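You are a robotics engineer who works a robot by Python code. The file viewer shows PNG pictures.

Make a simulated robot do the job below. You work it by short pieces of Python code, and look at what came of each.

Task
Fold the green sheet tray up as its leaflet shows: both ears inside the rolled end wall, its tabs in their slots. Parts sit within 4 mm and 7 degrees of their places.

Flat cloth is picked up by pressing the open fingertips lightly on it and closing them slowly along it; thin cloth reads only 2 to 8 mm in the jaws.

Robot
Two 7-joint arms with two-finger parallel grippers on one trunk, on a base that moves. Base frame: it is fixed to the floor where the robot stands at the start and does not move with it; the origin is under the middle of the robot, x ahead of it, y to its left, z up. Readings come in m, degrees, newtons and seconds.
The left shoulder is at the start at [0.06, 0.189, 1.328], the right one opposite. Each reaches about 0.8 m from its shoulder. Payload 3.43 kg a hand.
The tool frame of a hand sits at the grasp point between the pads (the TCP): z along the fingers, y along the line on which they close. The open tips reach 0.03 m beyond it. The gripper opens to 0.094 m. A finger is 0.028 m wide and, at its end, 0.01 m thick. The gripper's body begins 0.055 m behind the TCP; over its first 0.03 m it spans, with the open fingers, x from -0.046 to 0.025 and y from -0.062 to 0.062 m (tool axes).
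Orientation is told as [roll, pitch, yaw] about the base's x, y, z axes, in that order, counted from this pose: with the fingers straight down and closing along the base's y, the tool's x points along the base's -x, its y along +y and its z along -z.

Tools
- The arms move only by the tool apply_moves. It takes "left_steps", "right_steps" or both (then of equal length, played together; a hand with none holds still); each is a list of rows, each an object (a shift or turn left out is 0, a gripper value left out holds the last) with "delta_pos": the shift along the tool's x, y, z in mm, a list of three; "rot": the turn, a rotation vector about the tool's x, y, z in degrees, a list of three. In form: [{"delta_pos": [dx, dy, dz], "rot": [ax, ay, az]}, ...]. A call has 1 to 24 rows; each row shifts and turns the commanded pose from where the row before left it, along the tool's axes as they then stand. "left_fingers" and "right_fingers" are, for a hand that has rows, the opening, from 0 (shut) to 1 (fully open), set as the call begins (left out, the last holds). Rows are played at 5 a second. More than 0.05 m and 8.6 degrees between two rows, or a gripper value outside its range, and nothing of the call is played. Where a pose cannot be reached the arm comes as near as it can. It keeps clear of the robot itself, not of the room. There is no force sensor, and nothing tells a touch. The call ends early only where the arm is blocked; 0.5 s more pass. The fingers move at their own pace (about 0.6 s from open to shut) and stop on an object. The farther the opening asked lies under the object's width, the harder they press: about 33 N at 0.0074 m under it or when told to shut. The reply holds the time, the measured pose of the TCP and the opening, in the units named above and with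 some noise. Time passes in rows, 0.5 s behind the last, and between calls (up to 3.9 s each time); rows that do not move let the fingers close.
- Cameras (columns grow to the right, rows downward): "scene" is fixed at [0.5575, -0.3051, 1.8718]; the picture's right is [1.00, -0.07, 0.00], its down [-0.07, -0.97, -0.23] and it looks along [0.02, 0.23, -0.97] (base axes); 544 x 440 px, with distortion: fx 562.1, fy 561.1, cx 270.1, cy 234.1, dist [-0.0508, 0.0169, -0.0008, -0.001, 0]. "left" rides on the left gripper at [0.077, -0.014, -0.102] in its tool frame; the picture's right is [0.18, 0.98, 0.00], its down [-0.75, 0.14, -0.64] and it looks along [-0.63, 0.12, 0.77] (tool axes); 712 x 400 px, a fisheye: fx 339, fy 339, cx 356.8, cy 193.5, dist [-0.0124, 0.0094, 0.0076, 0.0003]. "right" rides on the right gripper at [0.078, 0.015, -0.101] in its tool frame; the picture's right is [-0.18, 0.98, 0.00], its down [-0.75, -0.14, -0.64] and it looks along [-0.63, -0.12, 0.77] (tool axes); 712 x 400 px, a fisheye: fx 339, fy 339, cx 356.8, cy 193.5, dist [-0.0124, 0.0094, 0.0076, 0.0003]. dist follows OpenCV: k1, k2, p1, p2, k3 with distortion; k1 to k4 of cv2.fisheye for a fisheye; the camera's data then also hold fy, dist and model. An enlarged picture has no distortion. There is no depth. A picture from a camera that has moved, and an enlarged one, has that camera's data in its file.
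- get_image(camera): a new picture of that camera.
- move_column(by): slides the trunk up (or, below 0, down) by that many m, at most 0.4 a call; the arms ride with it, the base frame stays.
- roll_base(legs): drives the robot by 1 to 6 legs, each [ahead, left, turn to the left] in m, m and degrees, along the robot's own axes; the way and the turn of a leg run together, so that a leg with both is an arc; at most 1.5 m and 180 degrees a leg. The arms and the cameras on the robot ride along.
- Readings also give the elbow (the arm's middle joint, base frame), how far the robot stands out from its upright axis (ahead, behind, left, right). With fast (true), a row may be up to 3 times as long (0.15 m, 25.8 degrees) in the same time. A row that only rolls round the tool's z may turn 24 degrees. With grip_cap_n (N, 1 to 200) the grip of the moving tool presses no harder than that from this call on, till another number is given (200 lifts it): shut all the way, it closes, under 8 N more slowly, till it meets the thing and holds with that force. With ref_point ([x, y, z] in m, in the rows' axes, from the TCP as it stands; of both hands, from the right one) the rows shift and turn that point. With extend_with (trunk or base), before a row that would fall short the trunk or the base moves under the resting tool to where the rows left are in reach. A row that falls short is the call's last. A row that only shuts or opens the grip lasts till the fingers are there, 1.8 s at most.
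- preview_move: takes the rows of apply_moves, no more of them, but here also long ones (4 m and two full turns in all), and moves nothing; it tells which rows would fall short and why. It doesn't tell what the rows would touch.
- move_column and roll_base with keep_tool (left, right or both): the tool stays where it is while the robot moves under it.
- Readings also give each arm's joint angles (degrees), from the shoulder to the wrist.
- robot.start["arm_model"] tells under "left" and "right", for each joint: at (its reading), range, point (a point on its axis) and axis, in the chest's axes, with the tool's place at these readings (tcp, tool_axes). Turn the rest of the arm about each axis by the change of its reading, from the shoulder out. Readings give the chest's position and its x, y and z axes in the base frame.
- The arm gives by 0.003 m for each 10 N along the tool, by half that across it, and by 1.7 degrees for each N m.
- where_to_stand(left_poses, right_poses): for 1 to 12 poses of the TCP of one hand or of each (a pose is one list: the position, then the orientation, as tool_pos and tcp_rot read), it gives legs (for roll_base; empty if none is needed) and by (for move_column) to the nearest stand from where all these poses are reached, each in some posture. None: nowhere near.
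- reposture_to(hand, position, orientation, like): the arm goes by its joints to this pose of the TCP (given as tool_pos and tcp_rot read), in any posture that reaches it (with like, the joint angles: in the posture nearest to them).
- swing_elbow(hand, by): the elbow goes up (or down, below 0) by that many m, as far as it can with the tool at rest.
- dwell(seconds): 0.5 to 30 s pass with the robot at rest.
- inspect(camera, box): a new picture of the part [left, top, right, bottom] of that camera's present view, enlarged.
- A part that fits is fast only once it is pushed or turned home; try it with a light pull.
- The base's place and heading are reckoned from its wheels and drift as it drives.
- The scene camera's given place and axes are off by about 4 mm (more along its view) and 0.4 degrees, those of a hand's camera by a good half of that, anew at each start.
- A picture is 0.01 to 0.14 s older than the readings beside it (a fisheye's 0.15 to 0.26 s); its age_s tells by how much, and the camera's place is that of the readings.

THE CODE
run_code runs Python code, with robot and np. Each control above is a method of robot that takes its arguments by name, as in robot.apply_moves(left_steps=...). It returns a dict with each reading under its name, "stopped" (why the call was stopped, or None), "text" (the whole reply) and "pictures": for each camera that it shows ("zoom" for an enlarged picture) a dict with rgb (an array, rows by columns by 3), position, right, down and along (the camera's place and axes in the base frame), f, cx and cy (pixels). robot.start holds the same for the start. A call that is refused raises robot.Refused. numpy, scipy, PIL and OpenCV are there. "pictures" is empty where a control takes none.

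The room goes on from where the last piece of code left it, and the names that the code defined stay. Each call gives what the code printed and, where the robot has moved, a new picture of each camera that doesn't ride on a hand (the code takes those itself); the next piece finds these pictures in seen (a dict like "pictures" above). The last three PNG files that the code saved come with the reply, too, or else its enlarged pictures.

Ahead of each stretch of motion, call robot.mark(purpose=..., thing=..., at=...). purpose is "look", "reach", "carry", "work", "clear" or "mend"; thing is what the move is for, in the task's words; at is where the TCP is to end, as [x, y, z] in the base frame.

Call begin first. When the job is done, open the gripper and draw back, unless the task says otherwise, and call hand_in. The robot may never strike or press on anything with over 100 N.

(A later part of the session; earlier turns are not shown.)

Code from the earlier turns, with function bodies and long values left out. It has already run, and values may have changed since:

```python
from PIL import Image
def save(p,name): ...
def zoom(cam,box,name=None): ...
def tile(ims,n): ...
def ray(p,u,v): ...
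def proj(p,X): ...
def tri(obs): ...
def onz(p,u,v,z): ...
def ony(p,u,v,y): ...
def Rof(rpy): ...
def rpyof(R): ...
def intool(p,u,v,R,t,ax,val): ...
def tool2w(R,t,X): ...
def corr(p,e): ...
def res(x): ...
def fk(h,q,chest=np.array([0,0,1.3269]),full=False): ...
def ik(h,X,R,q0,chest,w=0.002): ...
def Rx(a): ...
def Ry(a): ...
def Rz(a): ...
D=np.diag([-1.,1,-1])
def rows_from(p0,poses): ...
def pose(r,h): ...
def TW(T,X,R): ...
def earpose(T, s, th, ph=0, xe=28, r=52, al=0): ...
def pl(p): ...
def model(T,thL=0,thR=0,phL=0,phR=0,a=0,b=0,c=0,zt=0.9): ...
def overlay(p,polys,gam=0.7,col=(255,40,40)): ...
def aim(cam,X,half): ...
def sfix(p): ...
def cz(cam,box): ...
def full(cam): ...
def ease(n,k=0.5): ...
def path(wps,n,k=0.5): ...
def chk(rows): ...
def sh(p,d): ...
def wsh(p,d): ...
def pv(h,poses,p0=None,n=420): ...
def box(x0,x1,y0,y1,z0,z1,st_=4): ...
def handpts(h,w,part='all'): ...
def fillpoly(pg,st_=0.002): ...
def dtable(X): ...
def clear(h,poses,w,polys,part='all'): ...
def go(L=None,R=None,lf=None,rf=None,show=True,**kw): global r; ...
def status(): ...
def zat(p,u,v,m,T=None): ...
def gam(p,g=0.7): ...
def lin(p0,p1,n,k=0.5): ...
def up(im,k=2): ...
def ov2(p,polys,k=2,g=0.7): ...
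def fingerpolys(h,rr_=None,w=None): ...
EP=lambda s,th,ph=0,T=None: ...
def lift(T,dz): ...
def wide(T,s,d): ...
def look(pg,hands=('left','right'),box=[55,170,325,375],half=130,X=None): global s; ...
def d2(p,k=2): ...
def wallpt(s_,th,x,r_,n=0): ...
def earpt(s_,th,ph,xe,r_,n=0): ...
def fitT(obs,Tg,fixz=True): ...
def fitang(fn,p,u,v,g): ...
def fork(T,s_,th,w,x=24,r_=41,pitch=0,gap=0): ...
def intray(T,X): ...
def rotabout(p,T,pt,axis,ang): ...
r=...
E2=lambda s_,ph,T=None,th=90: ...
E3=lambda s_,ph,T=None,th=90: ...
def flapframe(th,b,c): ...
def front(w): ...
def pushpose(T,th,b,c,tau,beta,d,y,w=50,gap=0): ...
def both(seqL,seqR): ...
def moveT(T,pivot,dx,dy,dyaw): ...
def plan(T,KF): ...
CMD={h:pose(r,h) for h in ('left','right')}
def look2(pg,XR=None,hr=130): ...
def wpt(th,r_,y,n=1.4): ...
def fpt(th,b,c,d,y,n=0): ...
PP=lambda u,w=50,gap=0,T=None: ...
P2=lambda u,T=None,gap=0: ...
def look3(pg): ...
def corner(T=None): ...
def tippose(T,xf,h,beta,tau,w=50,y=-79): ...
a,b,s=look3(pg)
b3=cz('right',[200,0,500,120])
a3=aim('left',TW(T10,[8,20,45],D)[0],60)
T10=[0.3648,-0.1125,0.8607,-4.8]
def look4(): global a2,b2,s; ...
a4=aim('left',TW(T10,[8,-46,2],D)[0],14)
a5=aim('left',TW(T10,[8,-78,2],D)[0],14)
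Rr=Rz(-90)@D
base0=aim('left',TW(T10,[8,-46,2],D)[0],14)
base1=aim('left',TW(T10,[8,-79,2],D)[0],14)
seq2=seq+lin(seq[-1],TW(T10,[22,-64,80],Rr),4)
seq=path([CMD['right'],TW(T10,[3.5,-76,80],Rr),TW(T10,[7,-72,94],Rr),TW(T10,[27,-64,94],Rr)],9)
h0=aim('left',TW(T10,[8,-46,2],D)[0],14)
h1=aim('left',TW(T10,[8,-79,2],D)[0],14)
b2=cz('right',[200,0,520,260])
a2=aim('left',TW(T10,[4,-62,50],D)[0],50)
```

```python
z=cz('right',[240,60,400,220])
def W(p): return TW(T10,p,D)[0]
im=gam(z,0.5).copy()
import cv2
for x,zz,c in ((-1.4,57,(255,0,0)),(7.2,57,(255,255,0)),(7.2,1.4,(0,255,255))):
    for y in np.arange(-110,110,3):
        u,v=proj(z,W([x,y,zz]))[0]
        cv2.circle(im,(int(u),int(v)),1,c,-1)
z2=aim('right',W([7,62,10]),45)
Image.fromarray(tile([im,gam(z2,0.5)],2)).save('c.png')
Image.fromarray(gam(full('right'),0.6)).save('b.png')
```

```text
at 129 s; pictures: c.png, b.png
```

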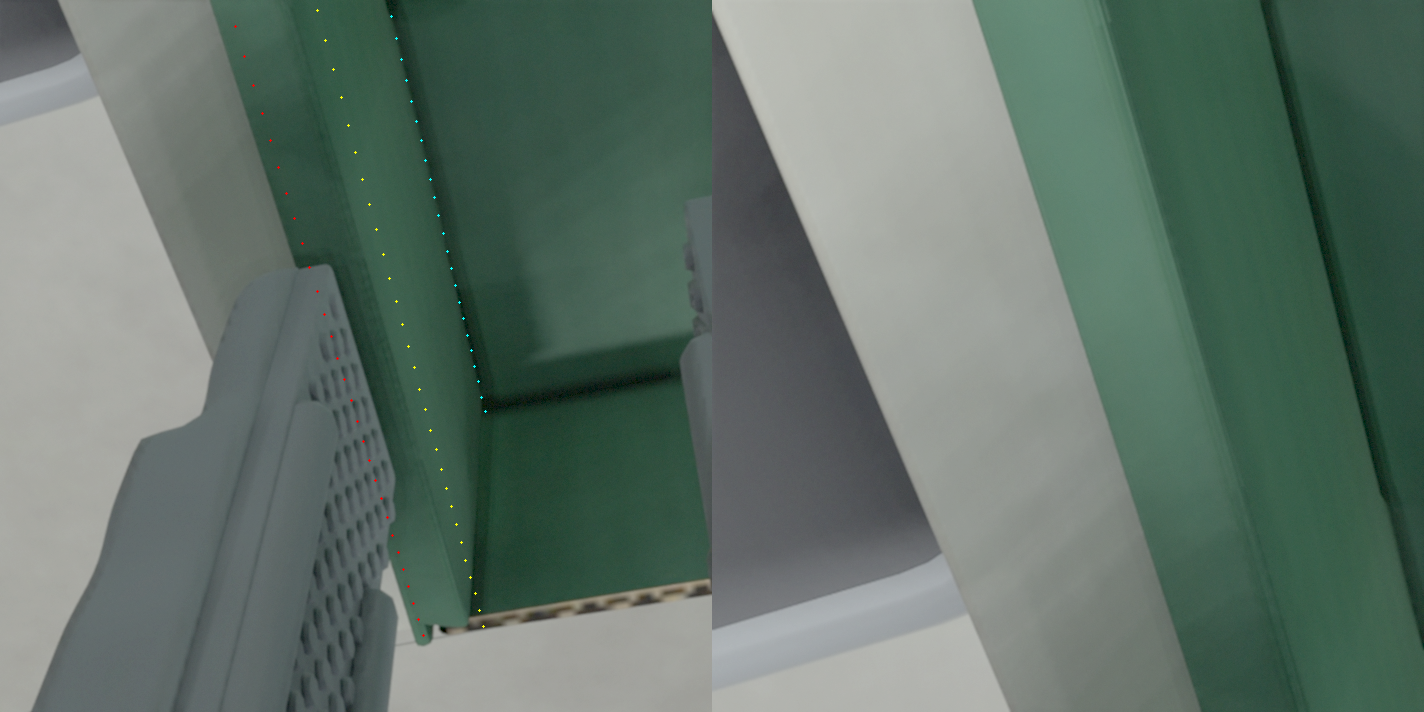

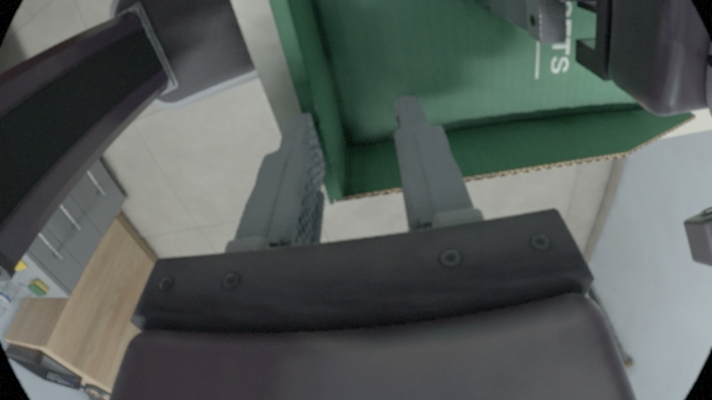

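```python
tgt=TW(T10,[27.5,-64,77.5],Rr)
robot.mark(purpose='work',thing='rolled end wall: press its tabs home in their slots',at=[float(v) for v in tgt[0]+np.array([-0.0027,0.0005,0.0051])])
go(R=lin(CMD['right'],tgt,5))
print(intray(T10,pose(r,'right')[0]))
p0=aim('left',TW(T10,[8,-46,2],D)[0],14)
p1=aim('left',TW(T10,[8,-79,2],D)[0],14)
Image.fromarray(tile([gam(p0,0.5),gam(p1,0.5)],2)).save('b.png')
z=cz('right',[240,60,400,220]);z2=aim('right',W([7,50,10]),45)
Image.fromarray(tile([gam(z,0.5),gam(z2,0.5)],2)).save('c.png')
```

```text
left [ 0.5272 -0.1332  0.8931] [0.0, -0.1, 88.3] err mm [ 1.3 -0.5  7.4] deg [-0.2 -0.1  0.2] w 0.0937 [-21.1, 90.8, -6.2, 47.7, 0.0, 47.7, 109.4] elb [0.3198, -0.0499, 1.2524]
right [ 0.3834 -0.1778  0.9502] [0.9, -0.1, -94.5] err mm [-3.4  0.8 12. ] deg [-0.2 -0.9  0.3] w 0.0356 [-21.0, 64.2, -10.2, 112.6, -1.8, 12.6, 117.3] elb [0.2929, -0.2105, 1.4095]
t 130.1 chest [-0.0401, -0.1273, 1.2747]
[ 24.  -63.5  89.5]
at 130 s; pictures: scene, b.png, c.png
```

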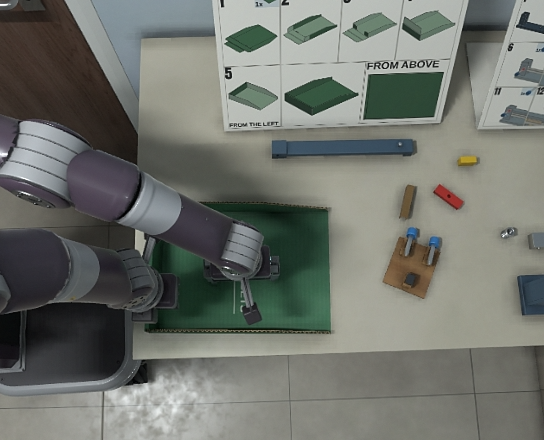

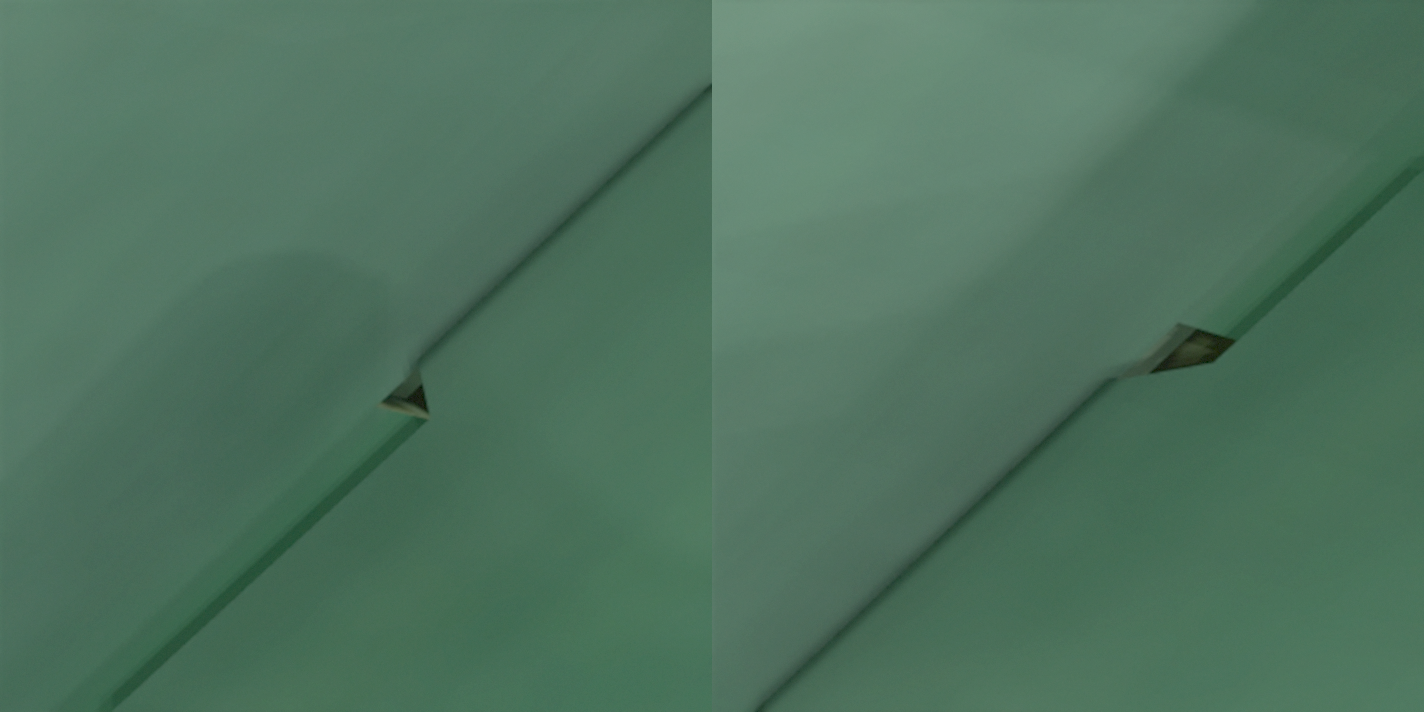

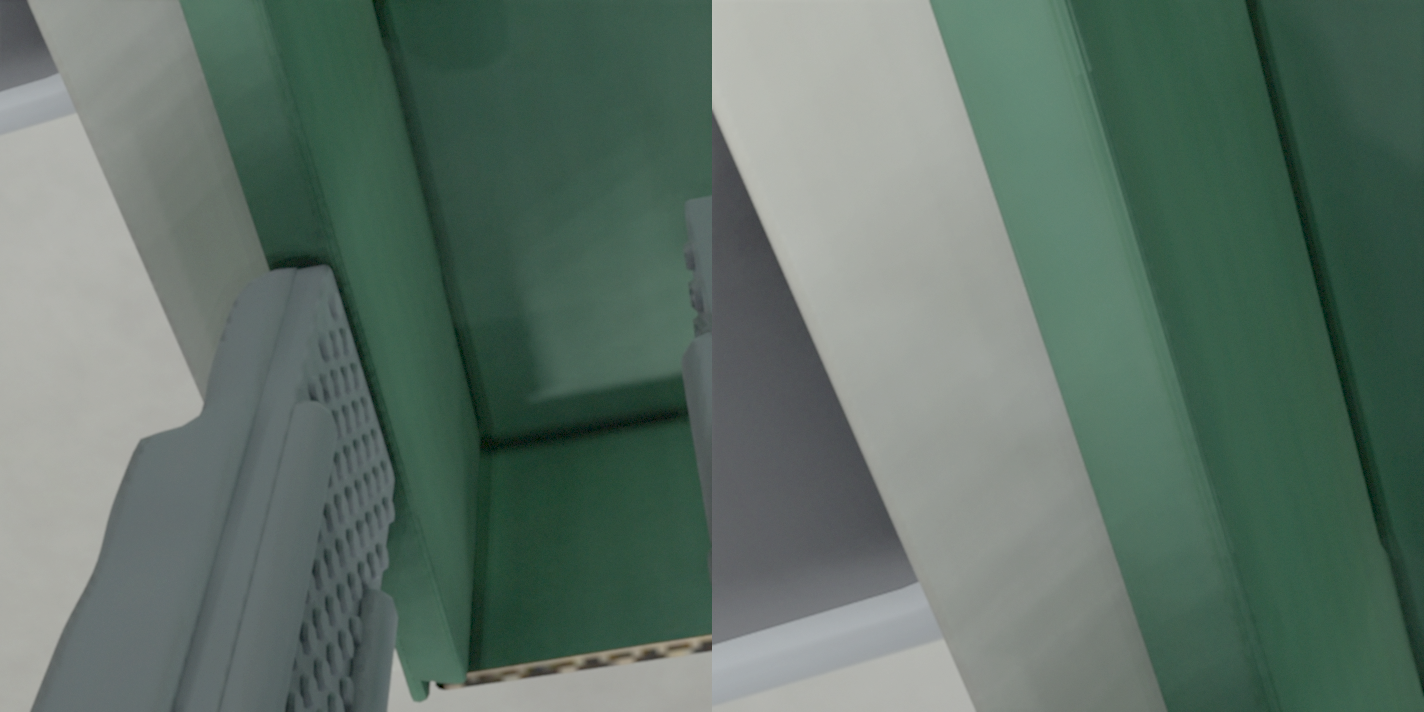

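```python
names=[(k,np.array(v['rgb']).shape,np.round(v['position'],3),round(float(v['f']))) for k,v in list(globals().items()) if isinstance(v,dict) and 'rgb' in v and 'position' in v]
for n in names: print(n)
def stack(cam,X,half,n=6):
    ps=[aim(cam,X,half) for _ in range(n)]
    q=dict(ps[0]);q['rgb']=np.mean([np.array(p['rgb'],float) for p in ps],0)
    return q
def stretch(im):
    im=np.array(im,float);lo,hi=np.percentile(im,0.2),np.percentile(im,99.8)
    return np.clip((im-lo)/(hi-lo)*255,0,255).astype('uint8')
q0=stack('left',W([8,-45,2]),8);q1=stack('left',W([8,-79,2]),8)
Image.fromarray(tile([stretch(q0['rgb']),stretch(q1['rgb'])],2)).save('b.png')
q2=stack('right',W([8,45,2]),12);q3=stack('right',W([8,79,2]),12)
Image.fromarray(tile([stretch(q2['rgb']),stretch(q3['rgb'])],2)).save('c.png')
```

```text
('zl', (712, 712, 3), array([0.264, 0.07 , 1.237]), 476)
('zr', (712, 712, 3), array([ 0.228, -0.155,  1.272]), 578)
('zs', (442, 544, 3), array([ 0.558, -0.305,  1.872]), 1169)
('c0', (442, 544, 3), array([ 0.558, -0.305,  1.872]), 2464)
('c1', (442, 544, 3), array([ 0.558, -0.305,  1.872]), 2452)
('c2', (442, 544, 3), array([ 0.558, -0.305,  1.872]), 2473)
('c3', (442, 544, 3), array([ 0.558, -0.305,  1.872]), 2462)
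('a', (712, 712, 3), array([ 0.538, -0.211,  0.994]), 565)
('b', (712, 712, 3), array([ 0.38 , -0.113,  1.019]), 1238)
('S0', (440, 544, 3), array([ 0.558, -0.305,  1.872]), 562)
('L0', (400, 712, 3), array([0.264, 0.07 , 1.237]), 339)
('R0', (400, 712, 3), array([ 0.228, -0.155,  1.272]), 339)
('P0', (400, 712, 3), array([ 0.228, -0.155,  1.272]), 339)
('s', (442, 544, 3), array([ 0.559, -0.306,  1.868]), 1217)
('q', (442, 544, 3), array([ 0.559, -0.306,  1.868]), 3650)
('a1', (712, 712, 3), array([0.193, 0.169, 0.878]), 2643)
('a2', (712, 712, 3), array([ 0.538, -0.21 ,  0.994]), 895)
('b1', (712, 712, 3), array([ 0.16 , -0.325,  0.876]), 2574)
('b2', (712, 712, 3), array([ 0.399, -0.102,  1.063]), 608)
('s1', (442, 544, 3), array([ 0.555, -0.309,  1.868]), 2566)
('s2', (442, 544, 3), array([ 0.555, -0.309,  1.868]), 2539)
('s3', (442, 544, 3), array([ 0.555, -0.309,  1.868]), 2578)
('s4', (442, 544, 3), array([ 0.555, -0.309,  1.868]), 2564)
('f1', (442, 544, 3), array([ 0.555, -0.309,  1.868]), 4105)
('f2', (442, 544, 3), array([ 0.555, -0.309,  1.868]), 4064)
('b3', (712, 712, 3), array([ 0.38 , -0.113,  1.019]), 657)
('a3', (712, 712, 3), array([ 0.538, -0.211,  0.994]), 932)
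('p1', (712, 712, 3), array([ 0.538, -0.21 ,  0.994]), 2656)
('a4', (712, 712, 3), array([ 0.538, -0.21 ,  0.994]), 2656)
('a5', (712, 712, 3), array([ 0.538, -0.21 ,  0.994]), 2656)
('base0', (712, 712, 3), array([ 0.538, -0.21 ,  0.994]), 2656)
('base1', (712, 712, 3), array([ 0.538, -0.21 ,  0.994]), 2656)
('h0', (712, 712, 3), array([ 0.538, -0.21 ,  0.994]), 2656)
('h1', (712, 712, 3), array([ 0.538, -0.21 ,  0.994]), 2656)
('z', (712, 712, 3), array([ 0.402, -0.102,  1.054]), 1376)
('z2', (712, 712, 3), array([ 0.402, -0.102,  1.054]), 1960)
('p0', (712, 712, 3), array([ 0.538, -0.21 ,  0.994]), 2656)
at 130 s; pictures: b.png, c.png
```

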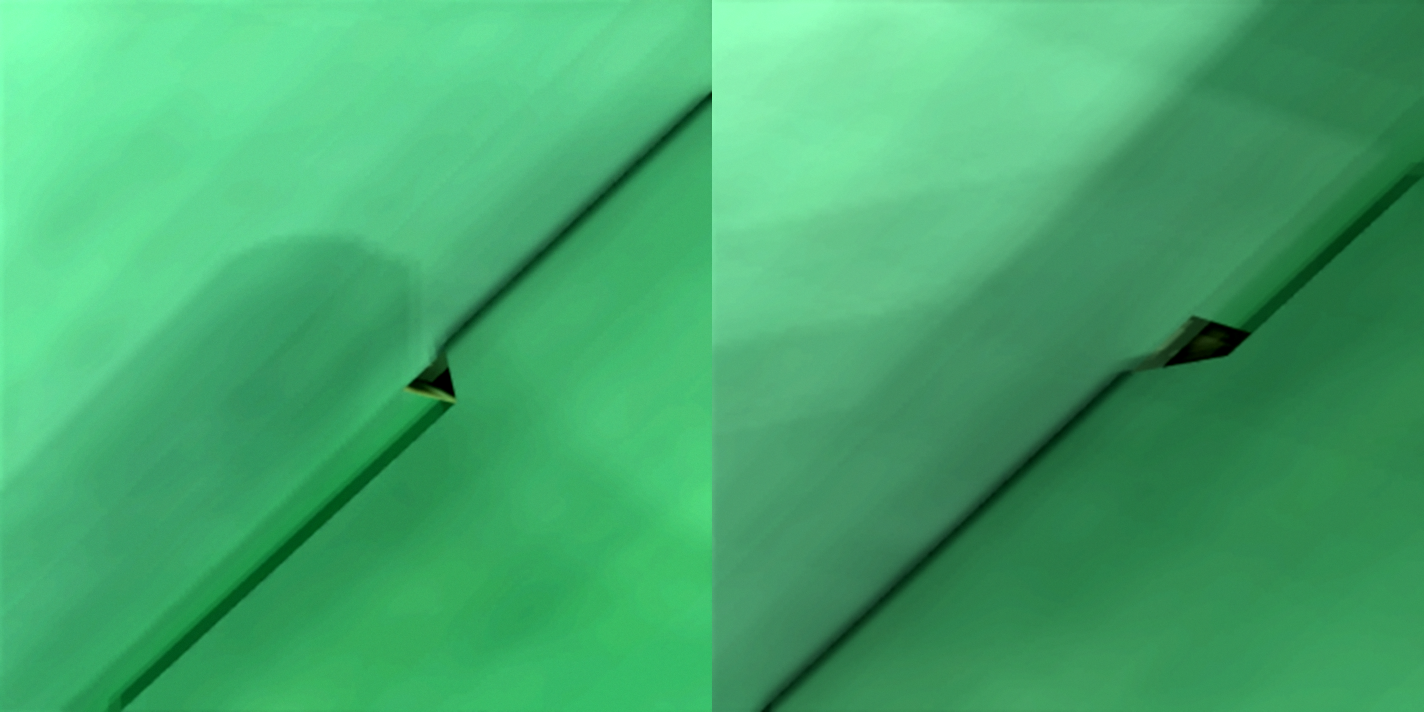

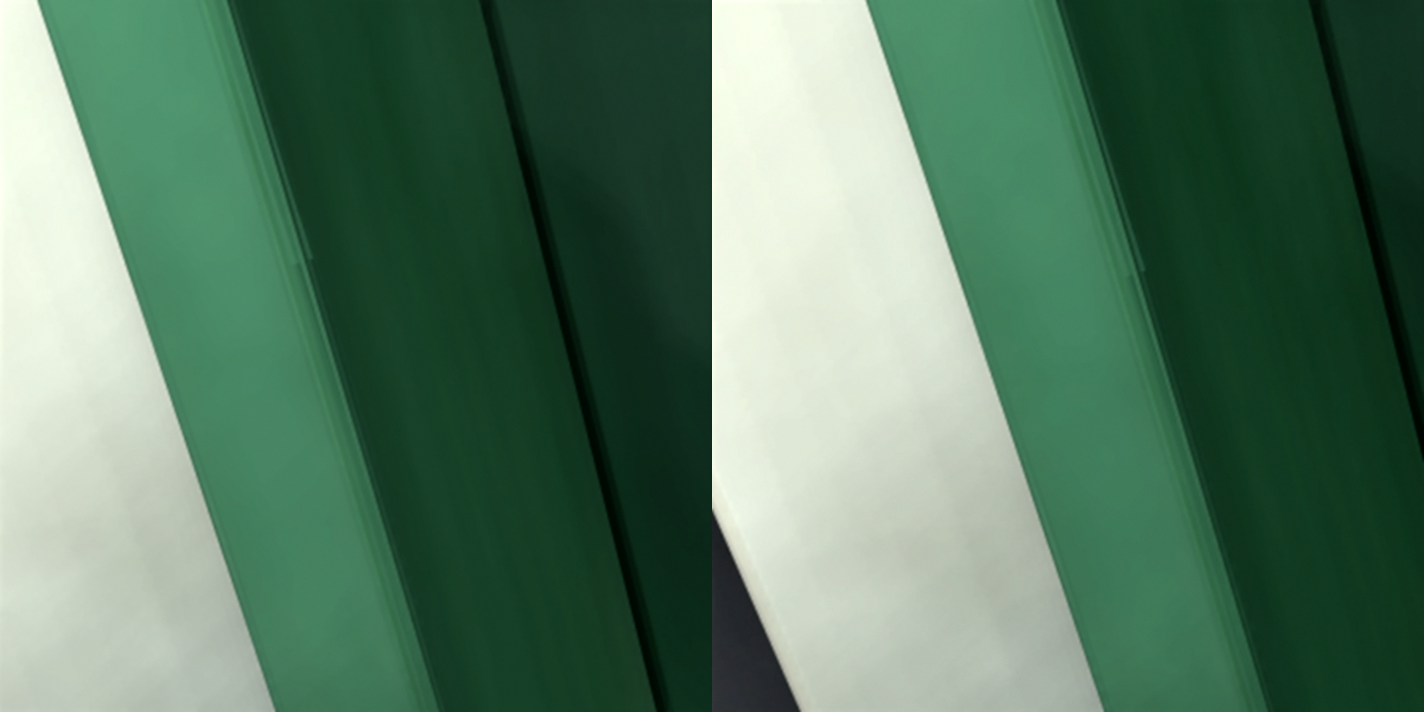

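```python
Image.fromarray(tile([gam(a,0.5),gam(a3,0.5),gam(b,0.5),gam(b3,0.5)],2)).save('a.png')
Image.fromarray(tile([gam(a4,0.5),gam(a5,0.5)],2)).save('b.png')
q=aim('left',W([8,-62,2]),40)
im=gam(q,0.5).copy()
for P,c in (([9,-43.6,1.4],(255,0,0)),([9,-80.2,1.4],(255,0,0)),([4.4,-43.6,1.4],(255,255,0)),([4.4,-80.2,1.4],(255,255,0)),([9,-43.6,6.4],(0,255,255)),([9,-80.2,6.4],(0,255,255))):
    u,v=proj(q,W(P))[0];print(P,round(u),round(v));cv2.circle(im,(int(u),int(v)),2,c,-1)
Image.fromarray(tile([im,gam(full('left'),0.6)[:, :712].repeat(2,0)[:712]],2)).save('c.png')
print(intray(T10,q['position']))
```

```text
[9, -43.6, 1.4] 158 512
[9, -80.2, 1.4] 448 233
[4.4, -43.6, 1.4] 187 519
[4.4, -80.2, 1.4] 480 243
[9, -43.6, 6.4] 189 532
[9, -80.2, 6.4] 494 248
[180.5 -82.8 133.6]
at 130 s; pictures: a.png, b.png, c.png
```

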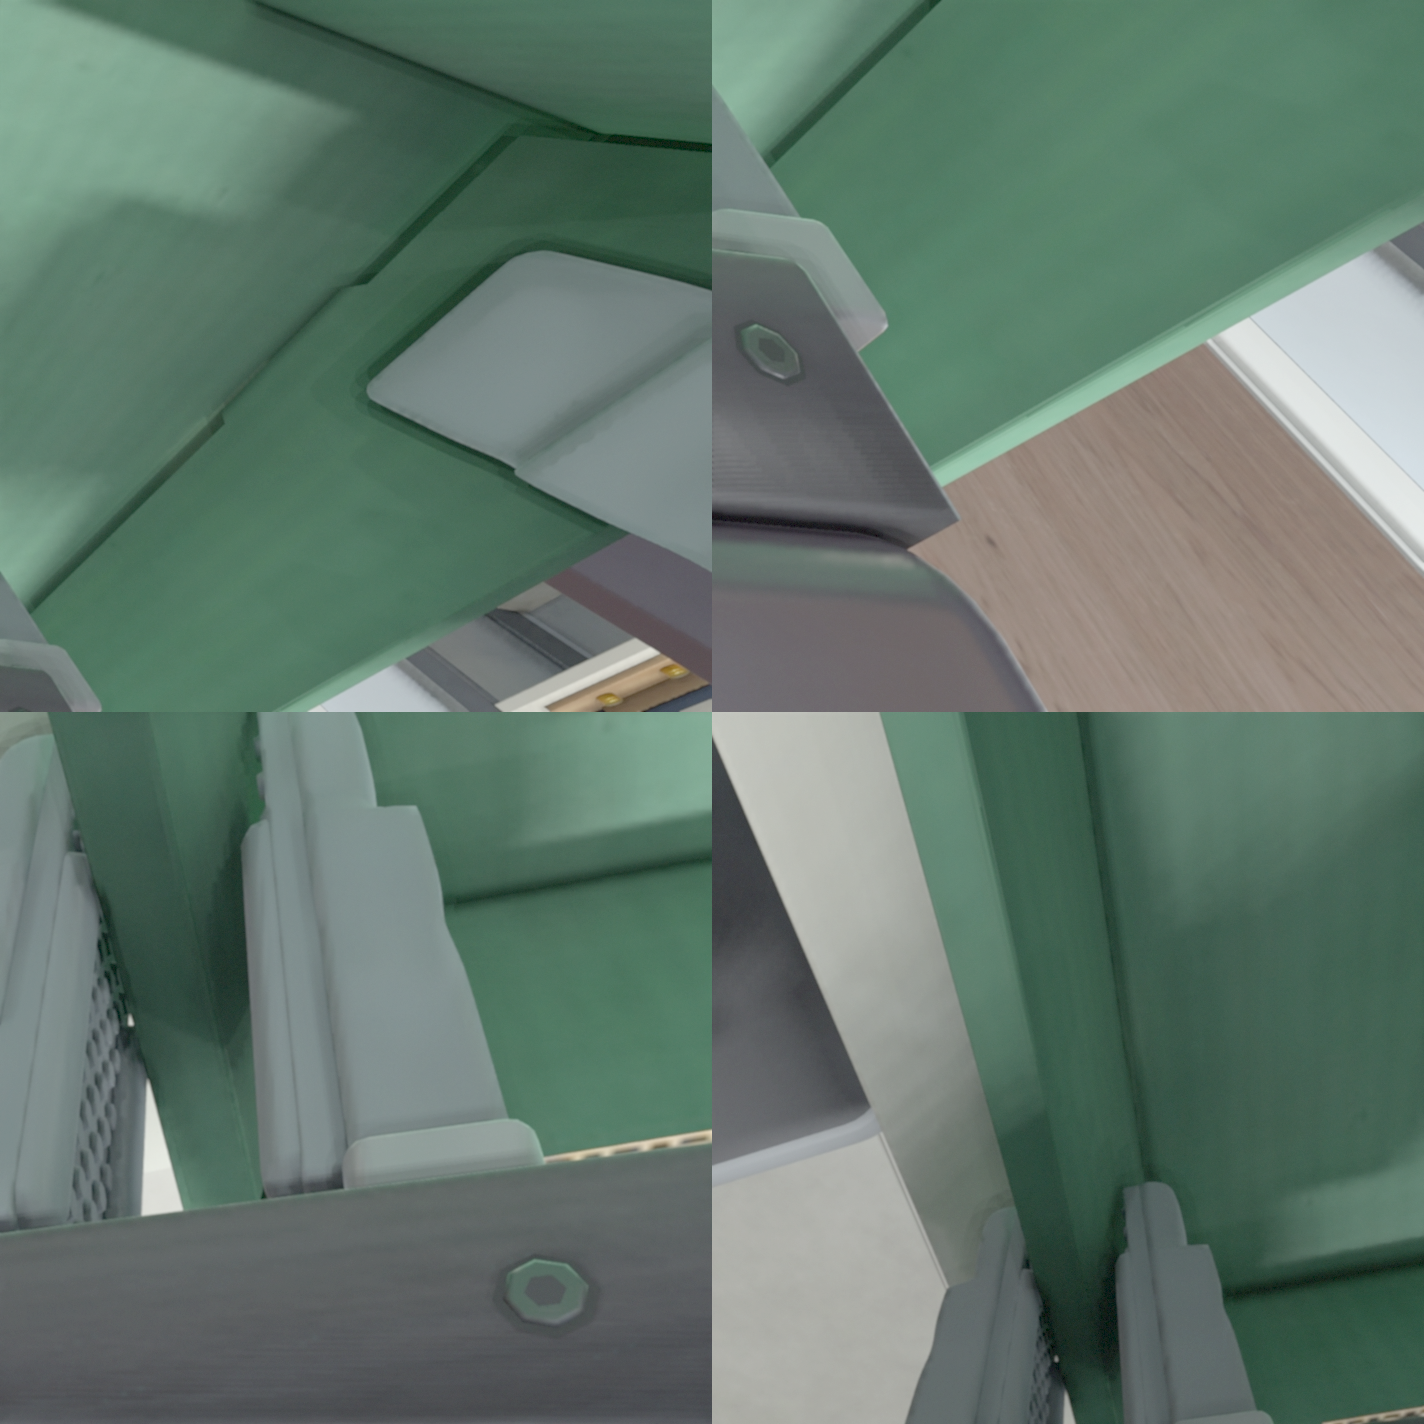

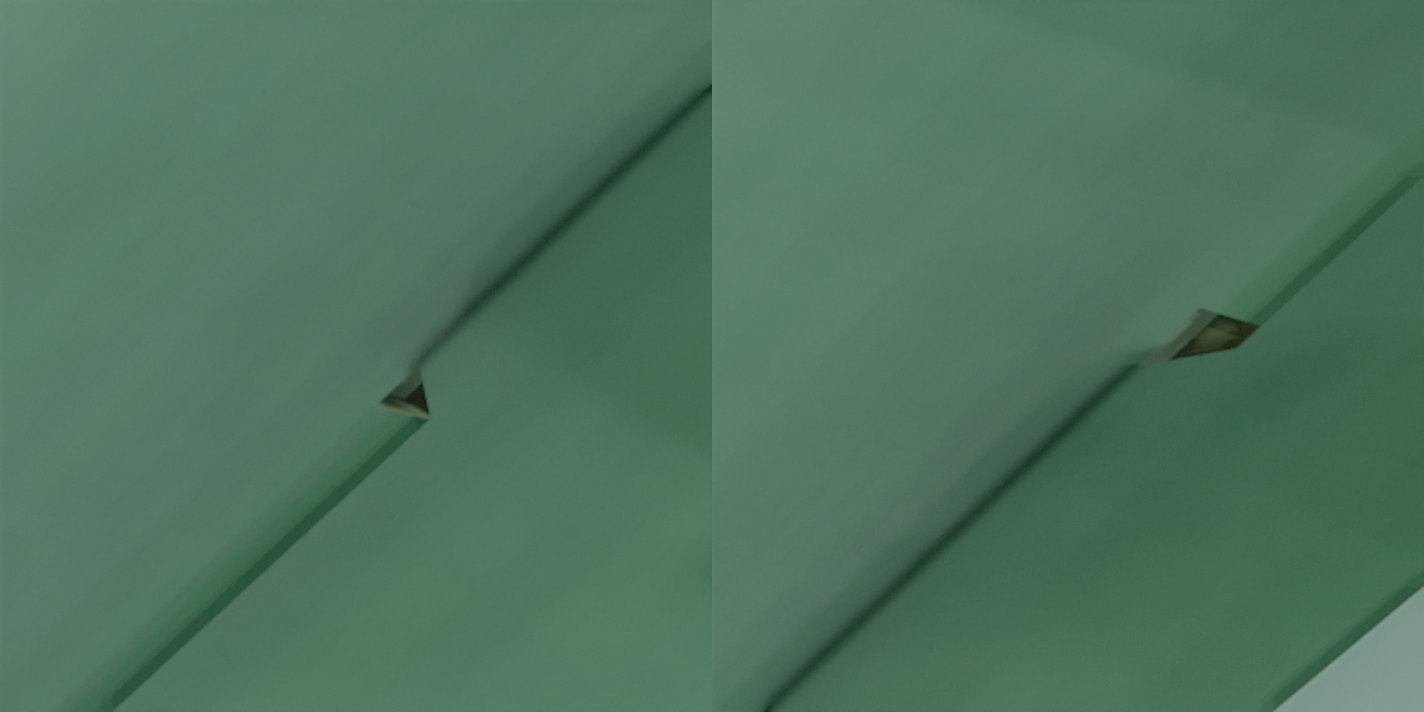

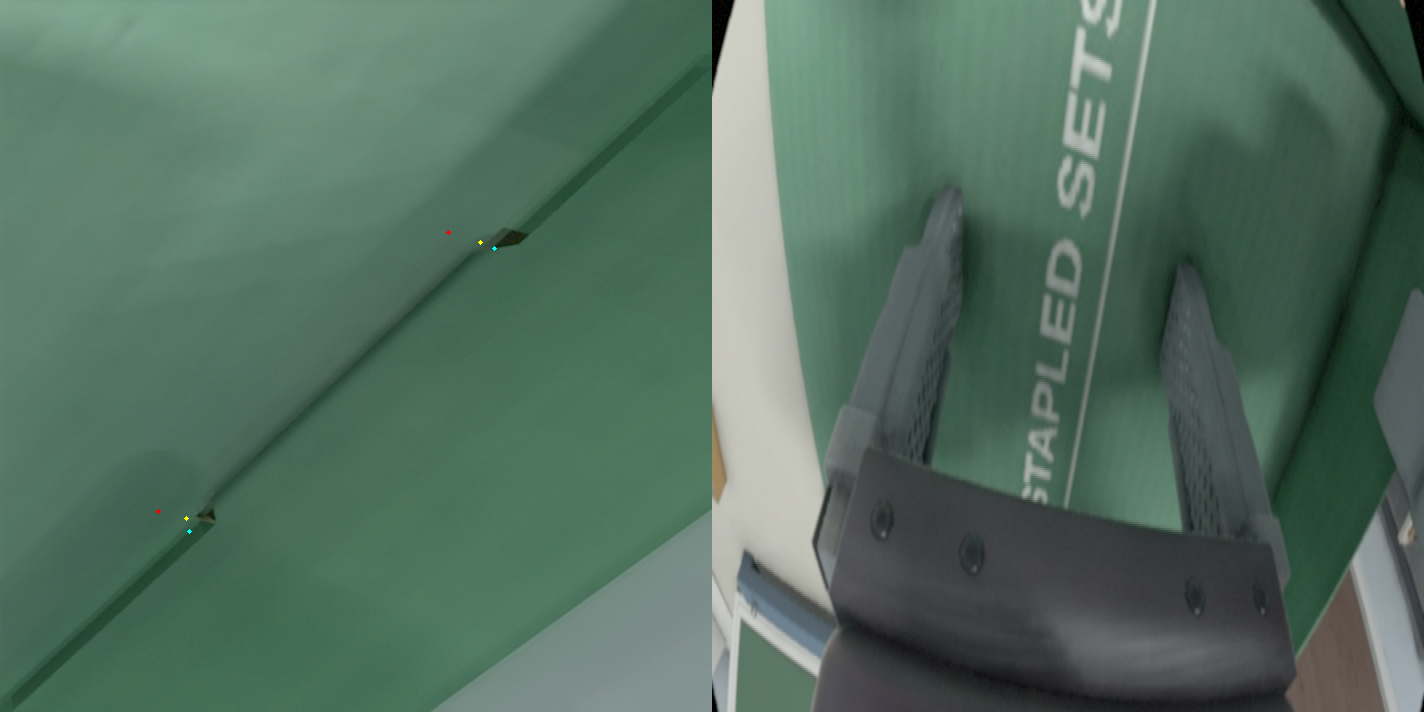

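```python
q=stack('right',W([3,-109,56]),22,5)
im=gam(dict(q,rgb=q['rgb'].astype('uint8')),0.5).copy()
im2=im.copy()
for P,c in (([-1.4,-109.2,56.9],(255,0,0)),([7.2,-109.2,56.9],(255,0,0)),([-1.4,-109.2,51.9],(255,255,0)),([7.2,-109.2,51.9],(255,255,0)),([-1.4,-104.2,56.9],(0,255,255)),([7.2,-104.2,56.9],(0,255,255))):
    u,v=proj(q,W(P))[0];print(P,round(u),round(v));cv2.circle(im2,(int(u),int(v)),3,c,-1)
Image.fromarray(tile([im,im2],2)).save('c.png')
print(intray(T10,q['position']),q['f'])
qs=stack('scene',W([3,-105,56]),22,5)
qs2=stack('scene',W([3,105,56]),22,5)
Image.fromarray(tile([gam(dict(qs,rgb=qs['rgb'].astype('uint8')),0.6),gam(dict(qs2,rgb=qs2['rgb'].astype('uint8')),0.6)],2)).save('b.png')
```

```text
[-1.4, -109.2, 56.9] 299 379
[7.2, -109.2, 56.9] 419 361
[-1.4, -109.2, 51.9] 303 331
[7.2, -109.2, 51.9] 421 314
[-1.4, -104.2, 56.9] 282 327
[7.2, -104.2, 56.9] 404 309
[ 35.9  14.  192.8] 2656.1
at 130 s; pictures: c.png, b.png
```

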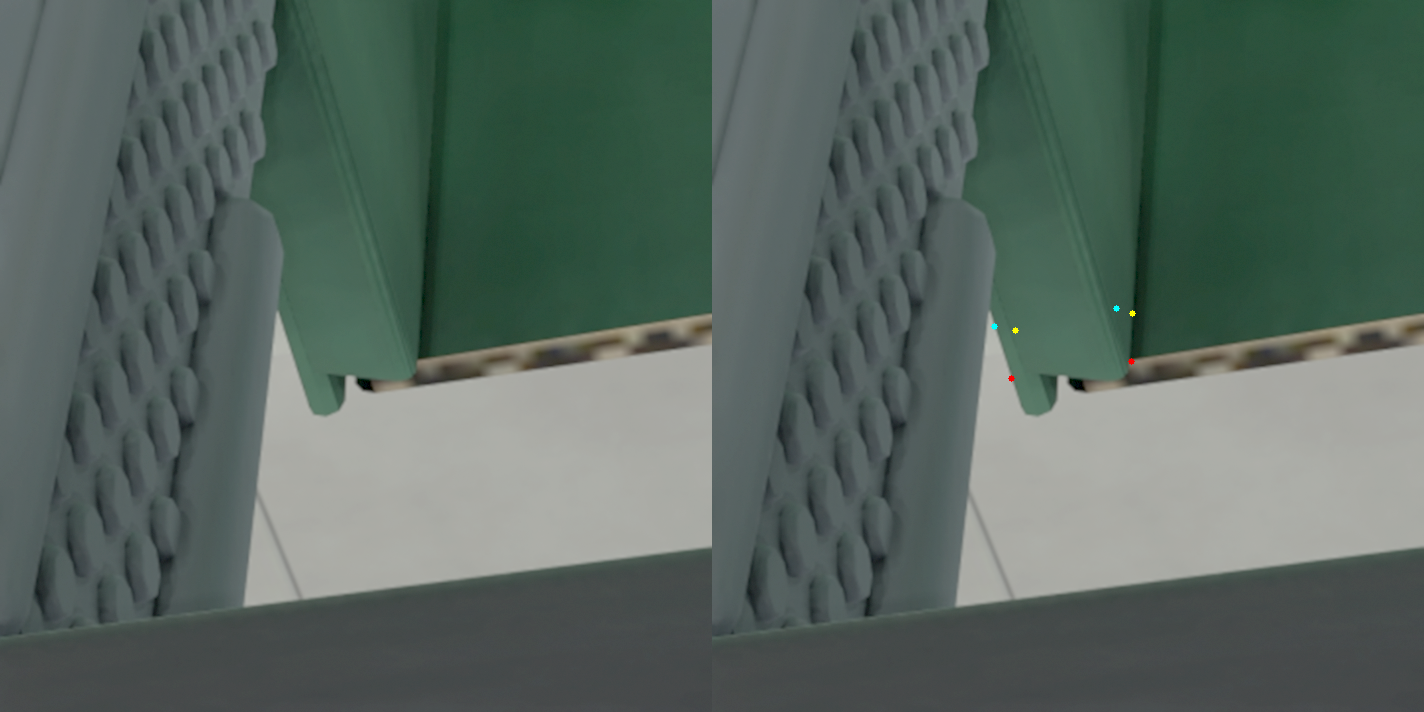

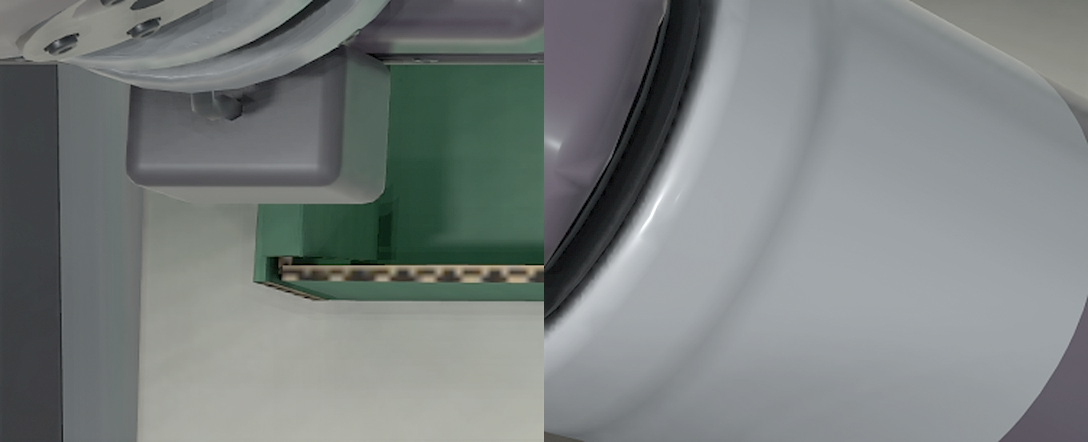

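```python
qc0=q
tgt=TW(T10,[28.7,-64,70.5],Rr)
go(R=lin(CMD['right'],tgt,3))
print(intray(T10,pose(r,'right')[0]))
p2=aim('left',W([8,-46,2]),14)
p3=aim('left',W([8,-79,2]),14)
Image.fromarray(tile([gam(p2,0.5),gam(p3,0.5)],2)).save('b.png')
qc1=aim('right',W([3,-109,56]),22);z=cz('right',[240,60,400,220])
Image.fromarray(tile([gam(qc1,0.5),gam(z,0.5)],2)).save('c.png')
```

```text
left [ 0.5272 -0.1332  0.8932] [-0.1, -0.1, 88.3] err mm [ 1.3 -0.5  7.5] deg [-0.2 -0.2  0.2] w 0.0937 [-21.0, 91.1, -6.4, 47.3, 0.0, 48.0, 109.4] elb [0.3172, -0.054, 1.2516]
right [ 0.3858 -0.1787  0.9497] [0.3, 0.0, -94.5] err mm [-2.2 -0.  18.5] deg [-0.  -0.3  0.3] w 0.0358 [-20.9, 64.6, -10.3, 111.7, -0.4, 13.7, 115.6] elb [0.2923, -0.2098, 1.4108]
t 131.0 chest [-0.0424, -0.128, 1.276]
[ 26.5 -64.2  89. ]
at 131 s; pictures: scene, b.png, c.png
```

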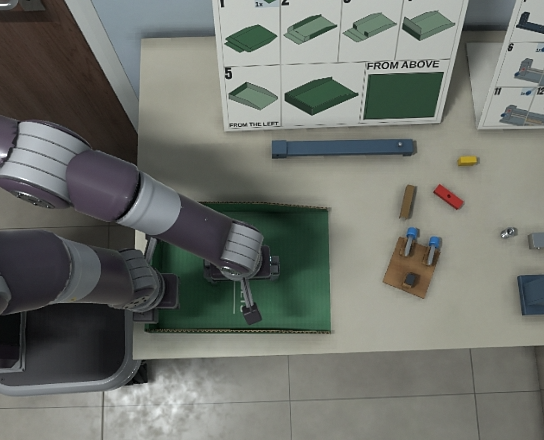

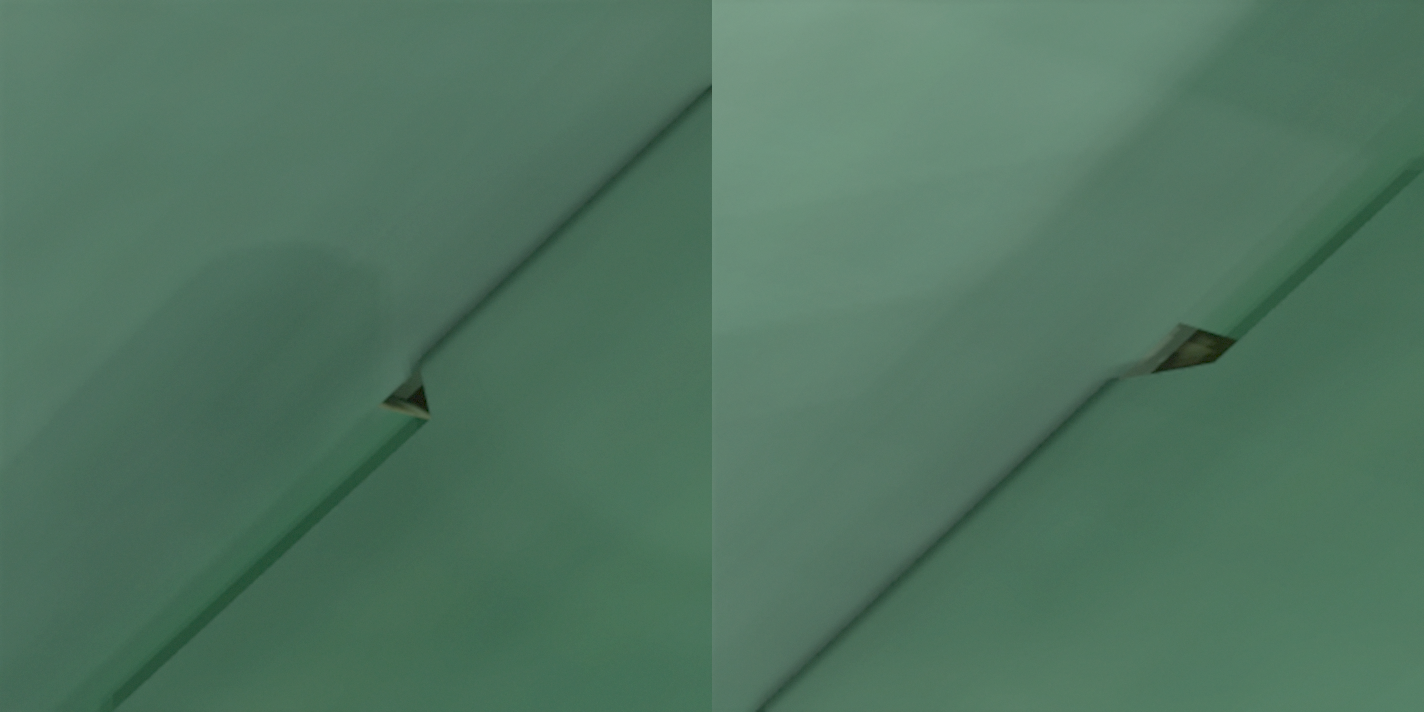

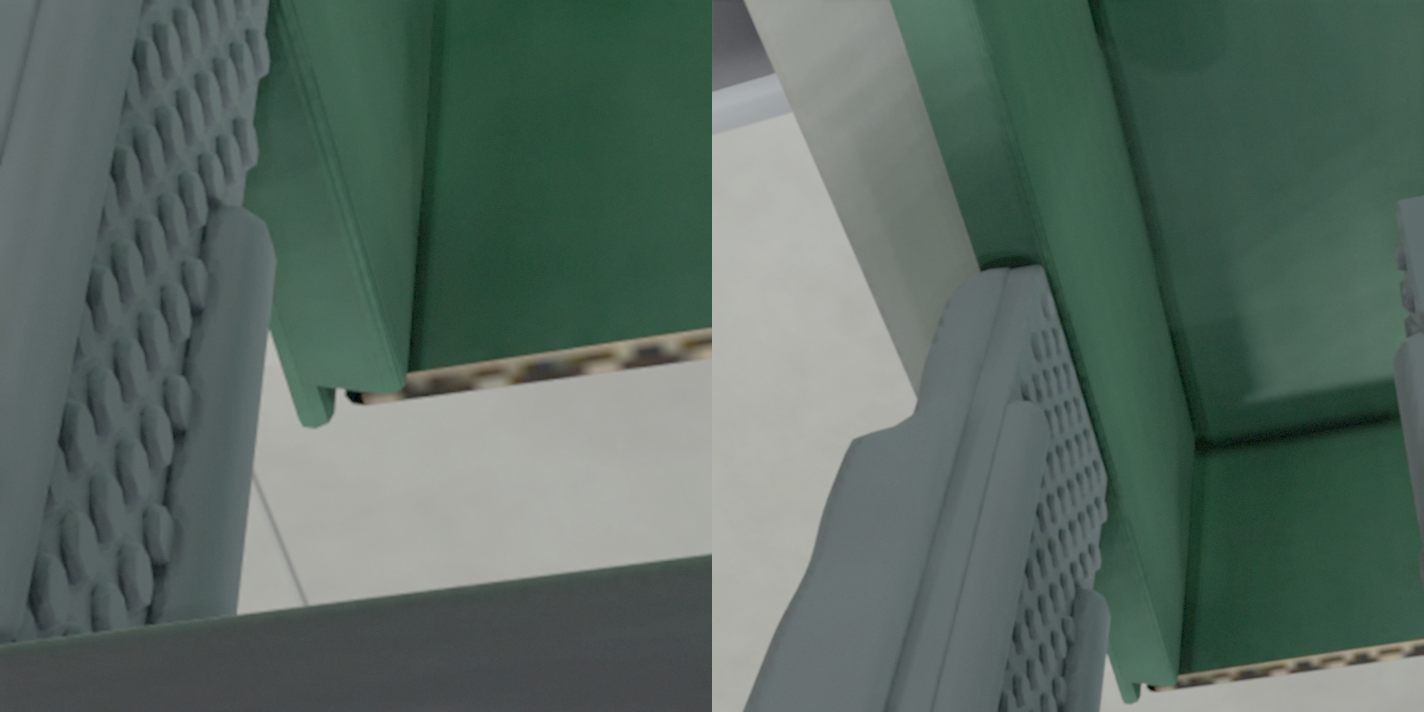

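```python
from scipy.ndimage import map_coordinates
def rect(p,x,ys,zs):
    P=np.array([[x,y,zz] for zz in zs for y in ys])
    Wp=np.array(T10[:3])+P@Rz(T10[3]).T/1000
    uv=proj(p,Wp)
    im=np.array(p['rgb'],float)
    return np.stack([map_coordinates(im[...,c],[uv[:,1],uv[:,0]],order=3,mode='nearest') for c in range(3)],-1).reshape(len(zs),len(ys),3)
ys=np.arange(-25,-100,-0.055);zs=np.arange(16,-3,-0.055)
now=stack('left',W([7,-62,4]),45,5)
print(now['f'])
A=rect(a,9,ys,zs);B=rect(now,9,ys,zs)
C=rect(stack('left',W([6,-46,4]),20,5),9,ys,zs);E=rect(stack('left',W([6,-79,4]),20,5),9,ys,zs)
CE=np.where((ys>-62)[None,:,None],C,E)
Image.fromarray(np.vstack([stretch(A),stretch(B),stretch(CE)])).save('a.png')
t1=stack('right',W([8,-45,2]),20,6);t2=stack('right',W([8,-79,2]),20,6)
Image.fromarray(tile([stretch(t1['rgb']),stretch(np.minimum(t2['rgb'],110))],2)).save('c.png')
```

```text
1006.7
at 131 s; pictures: a.png, c.png
```

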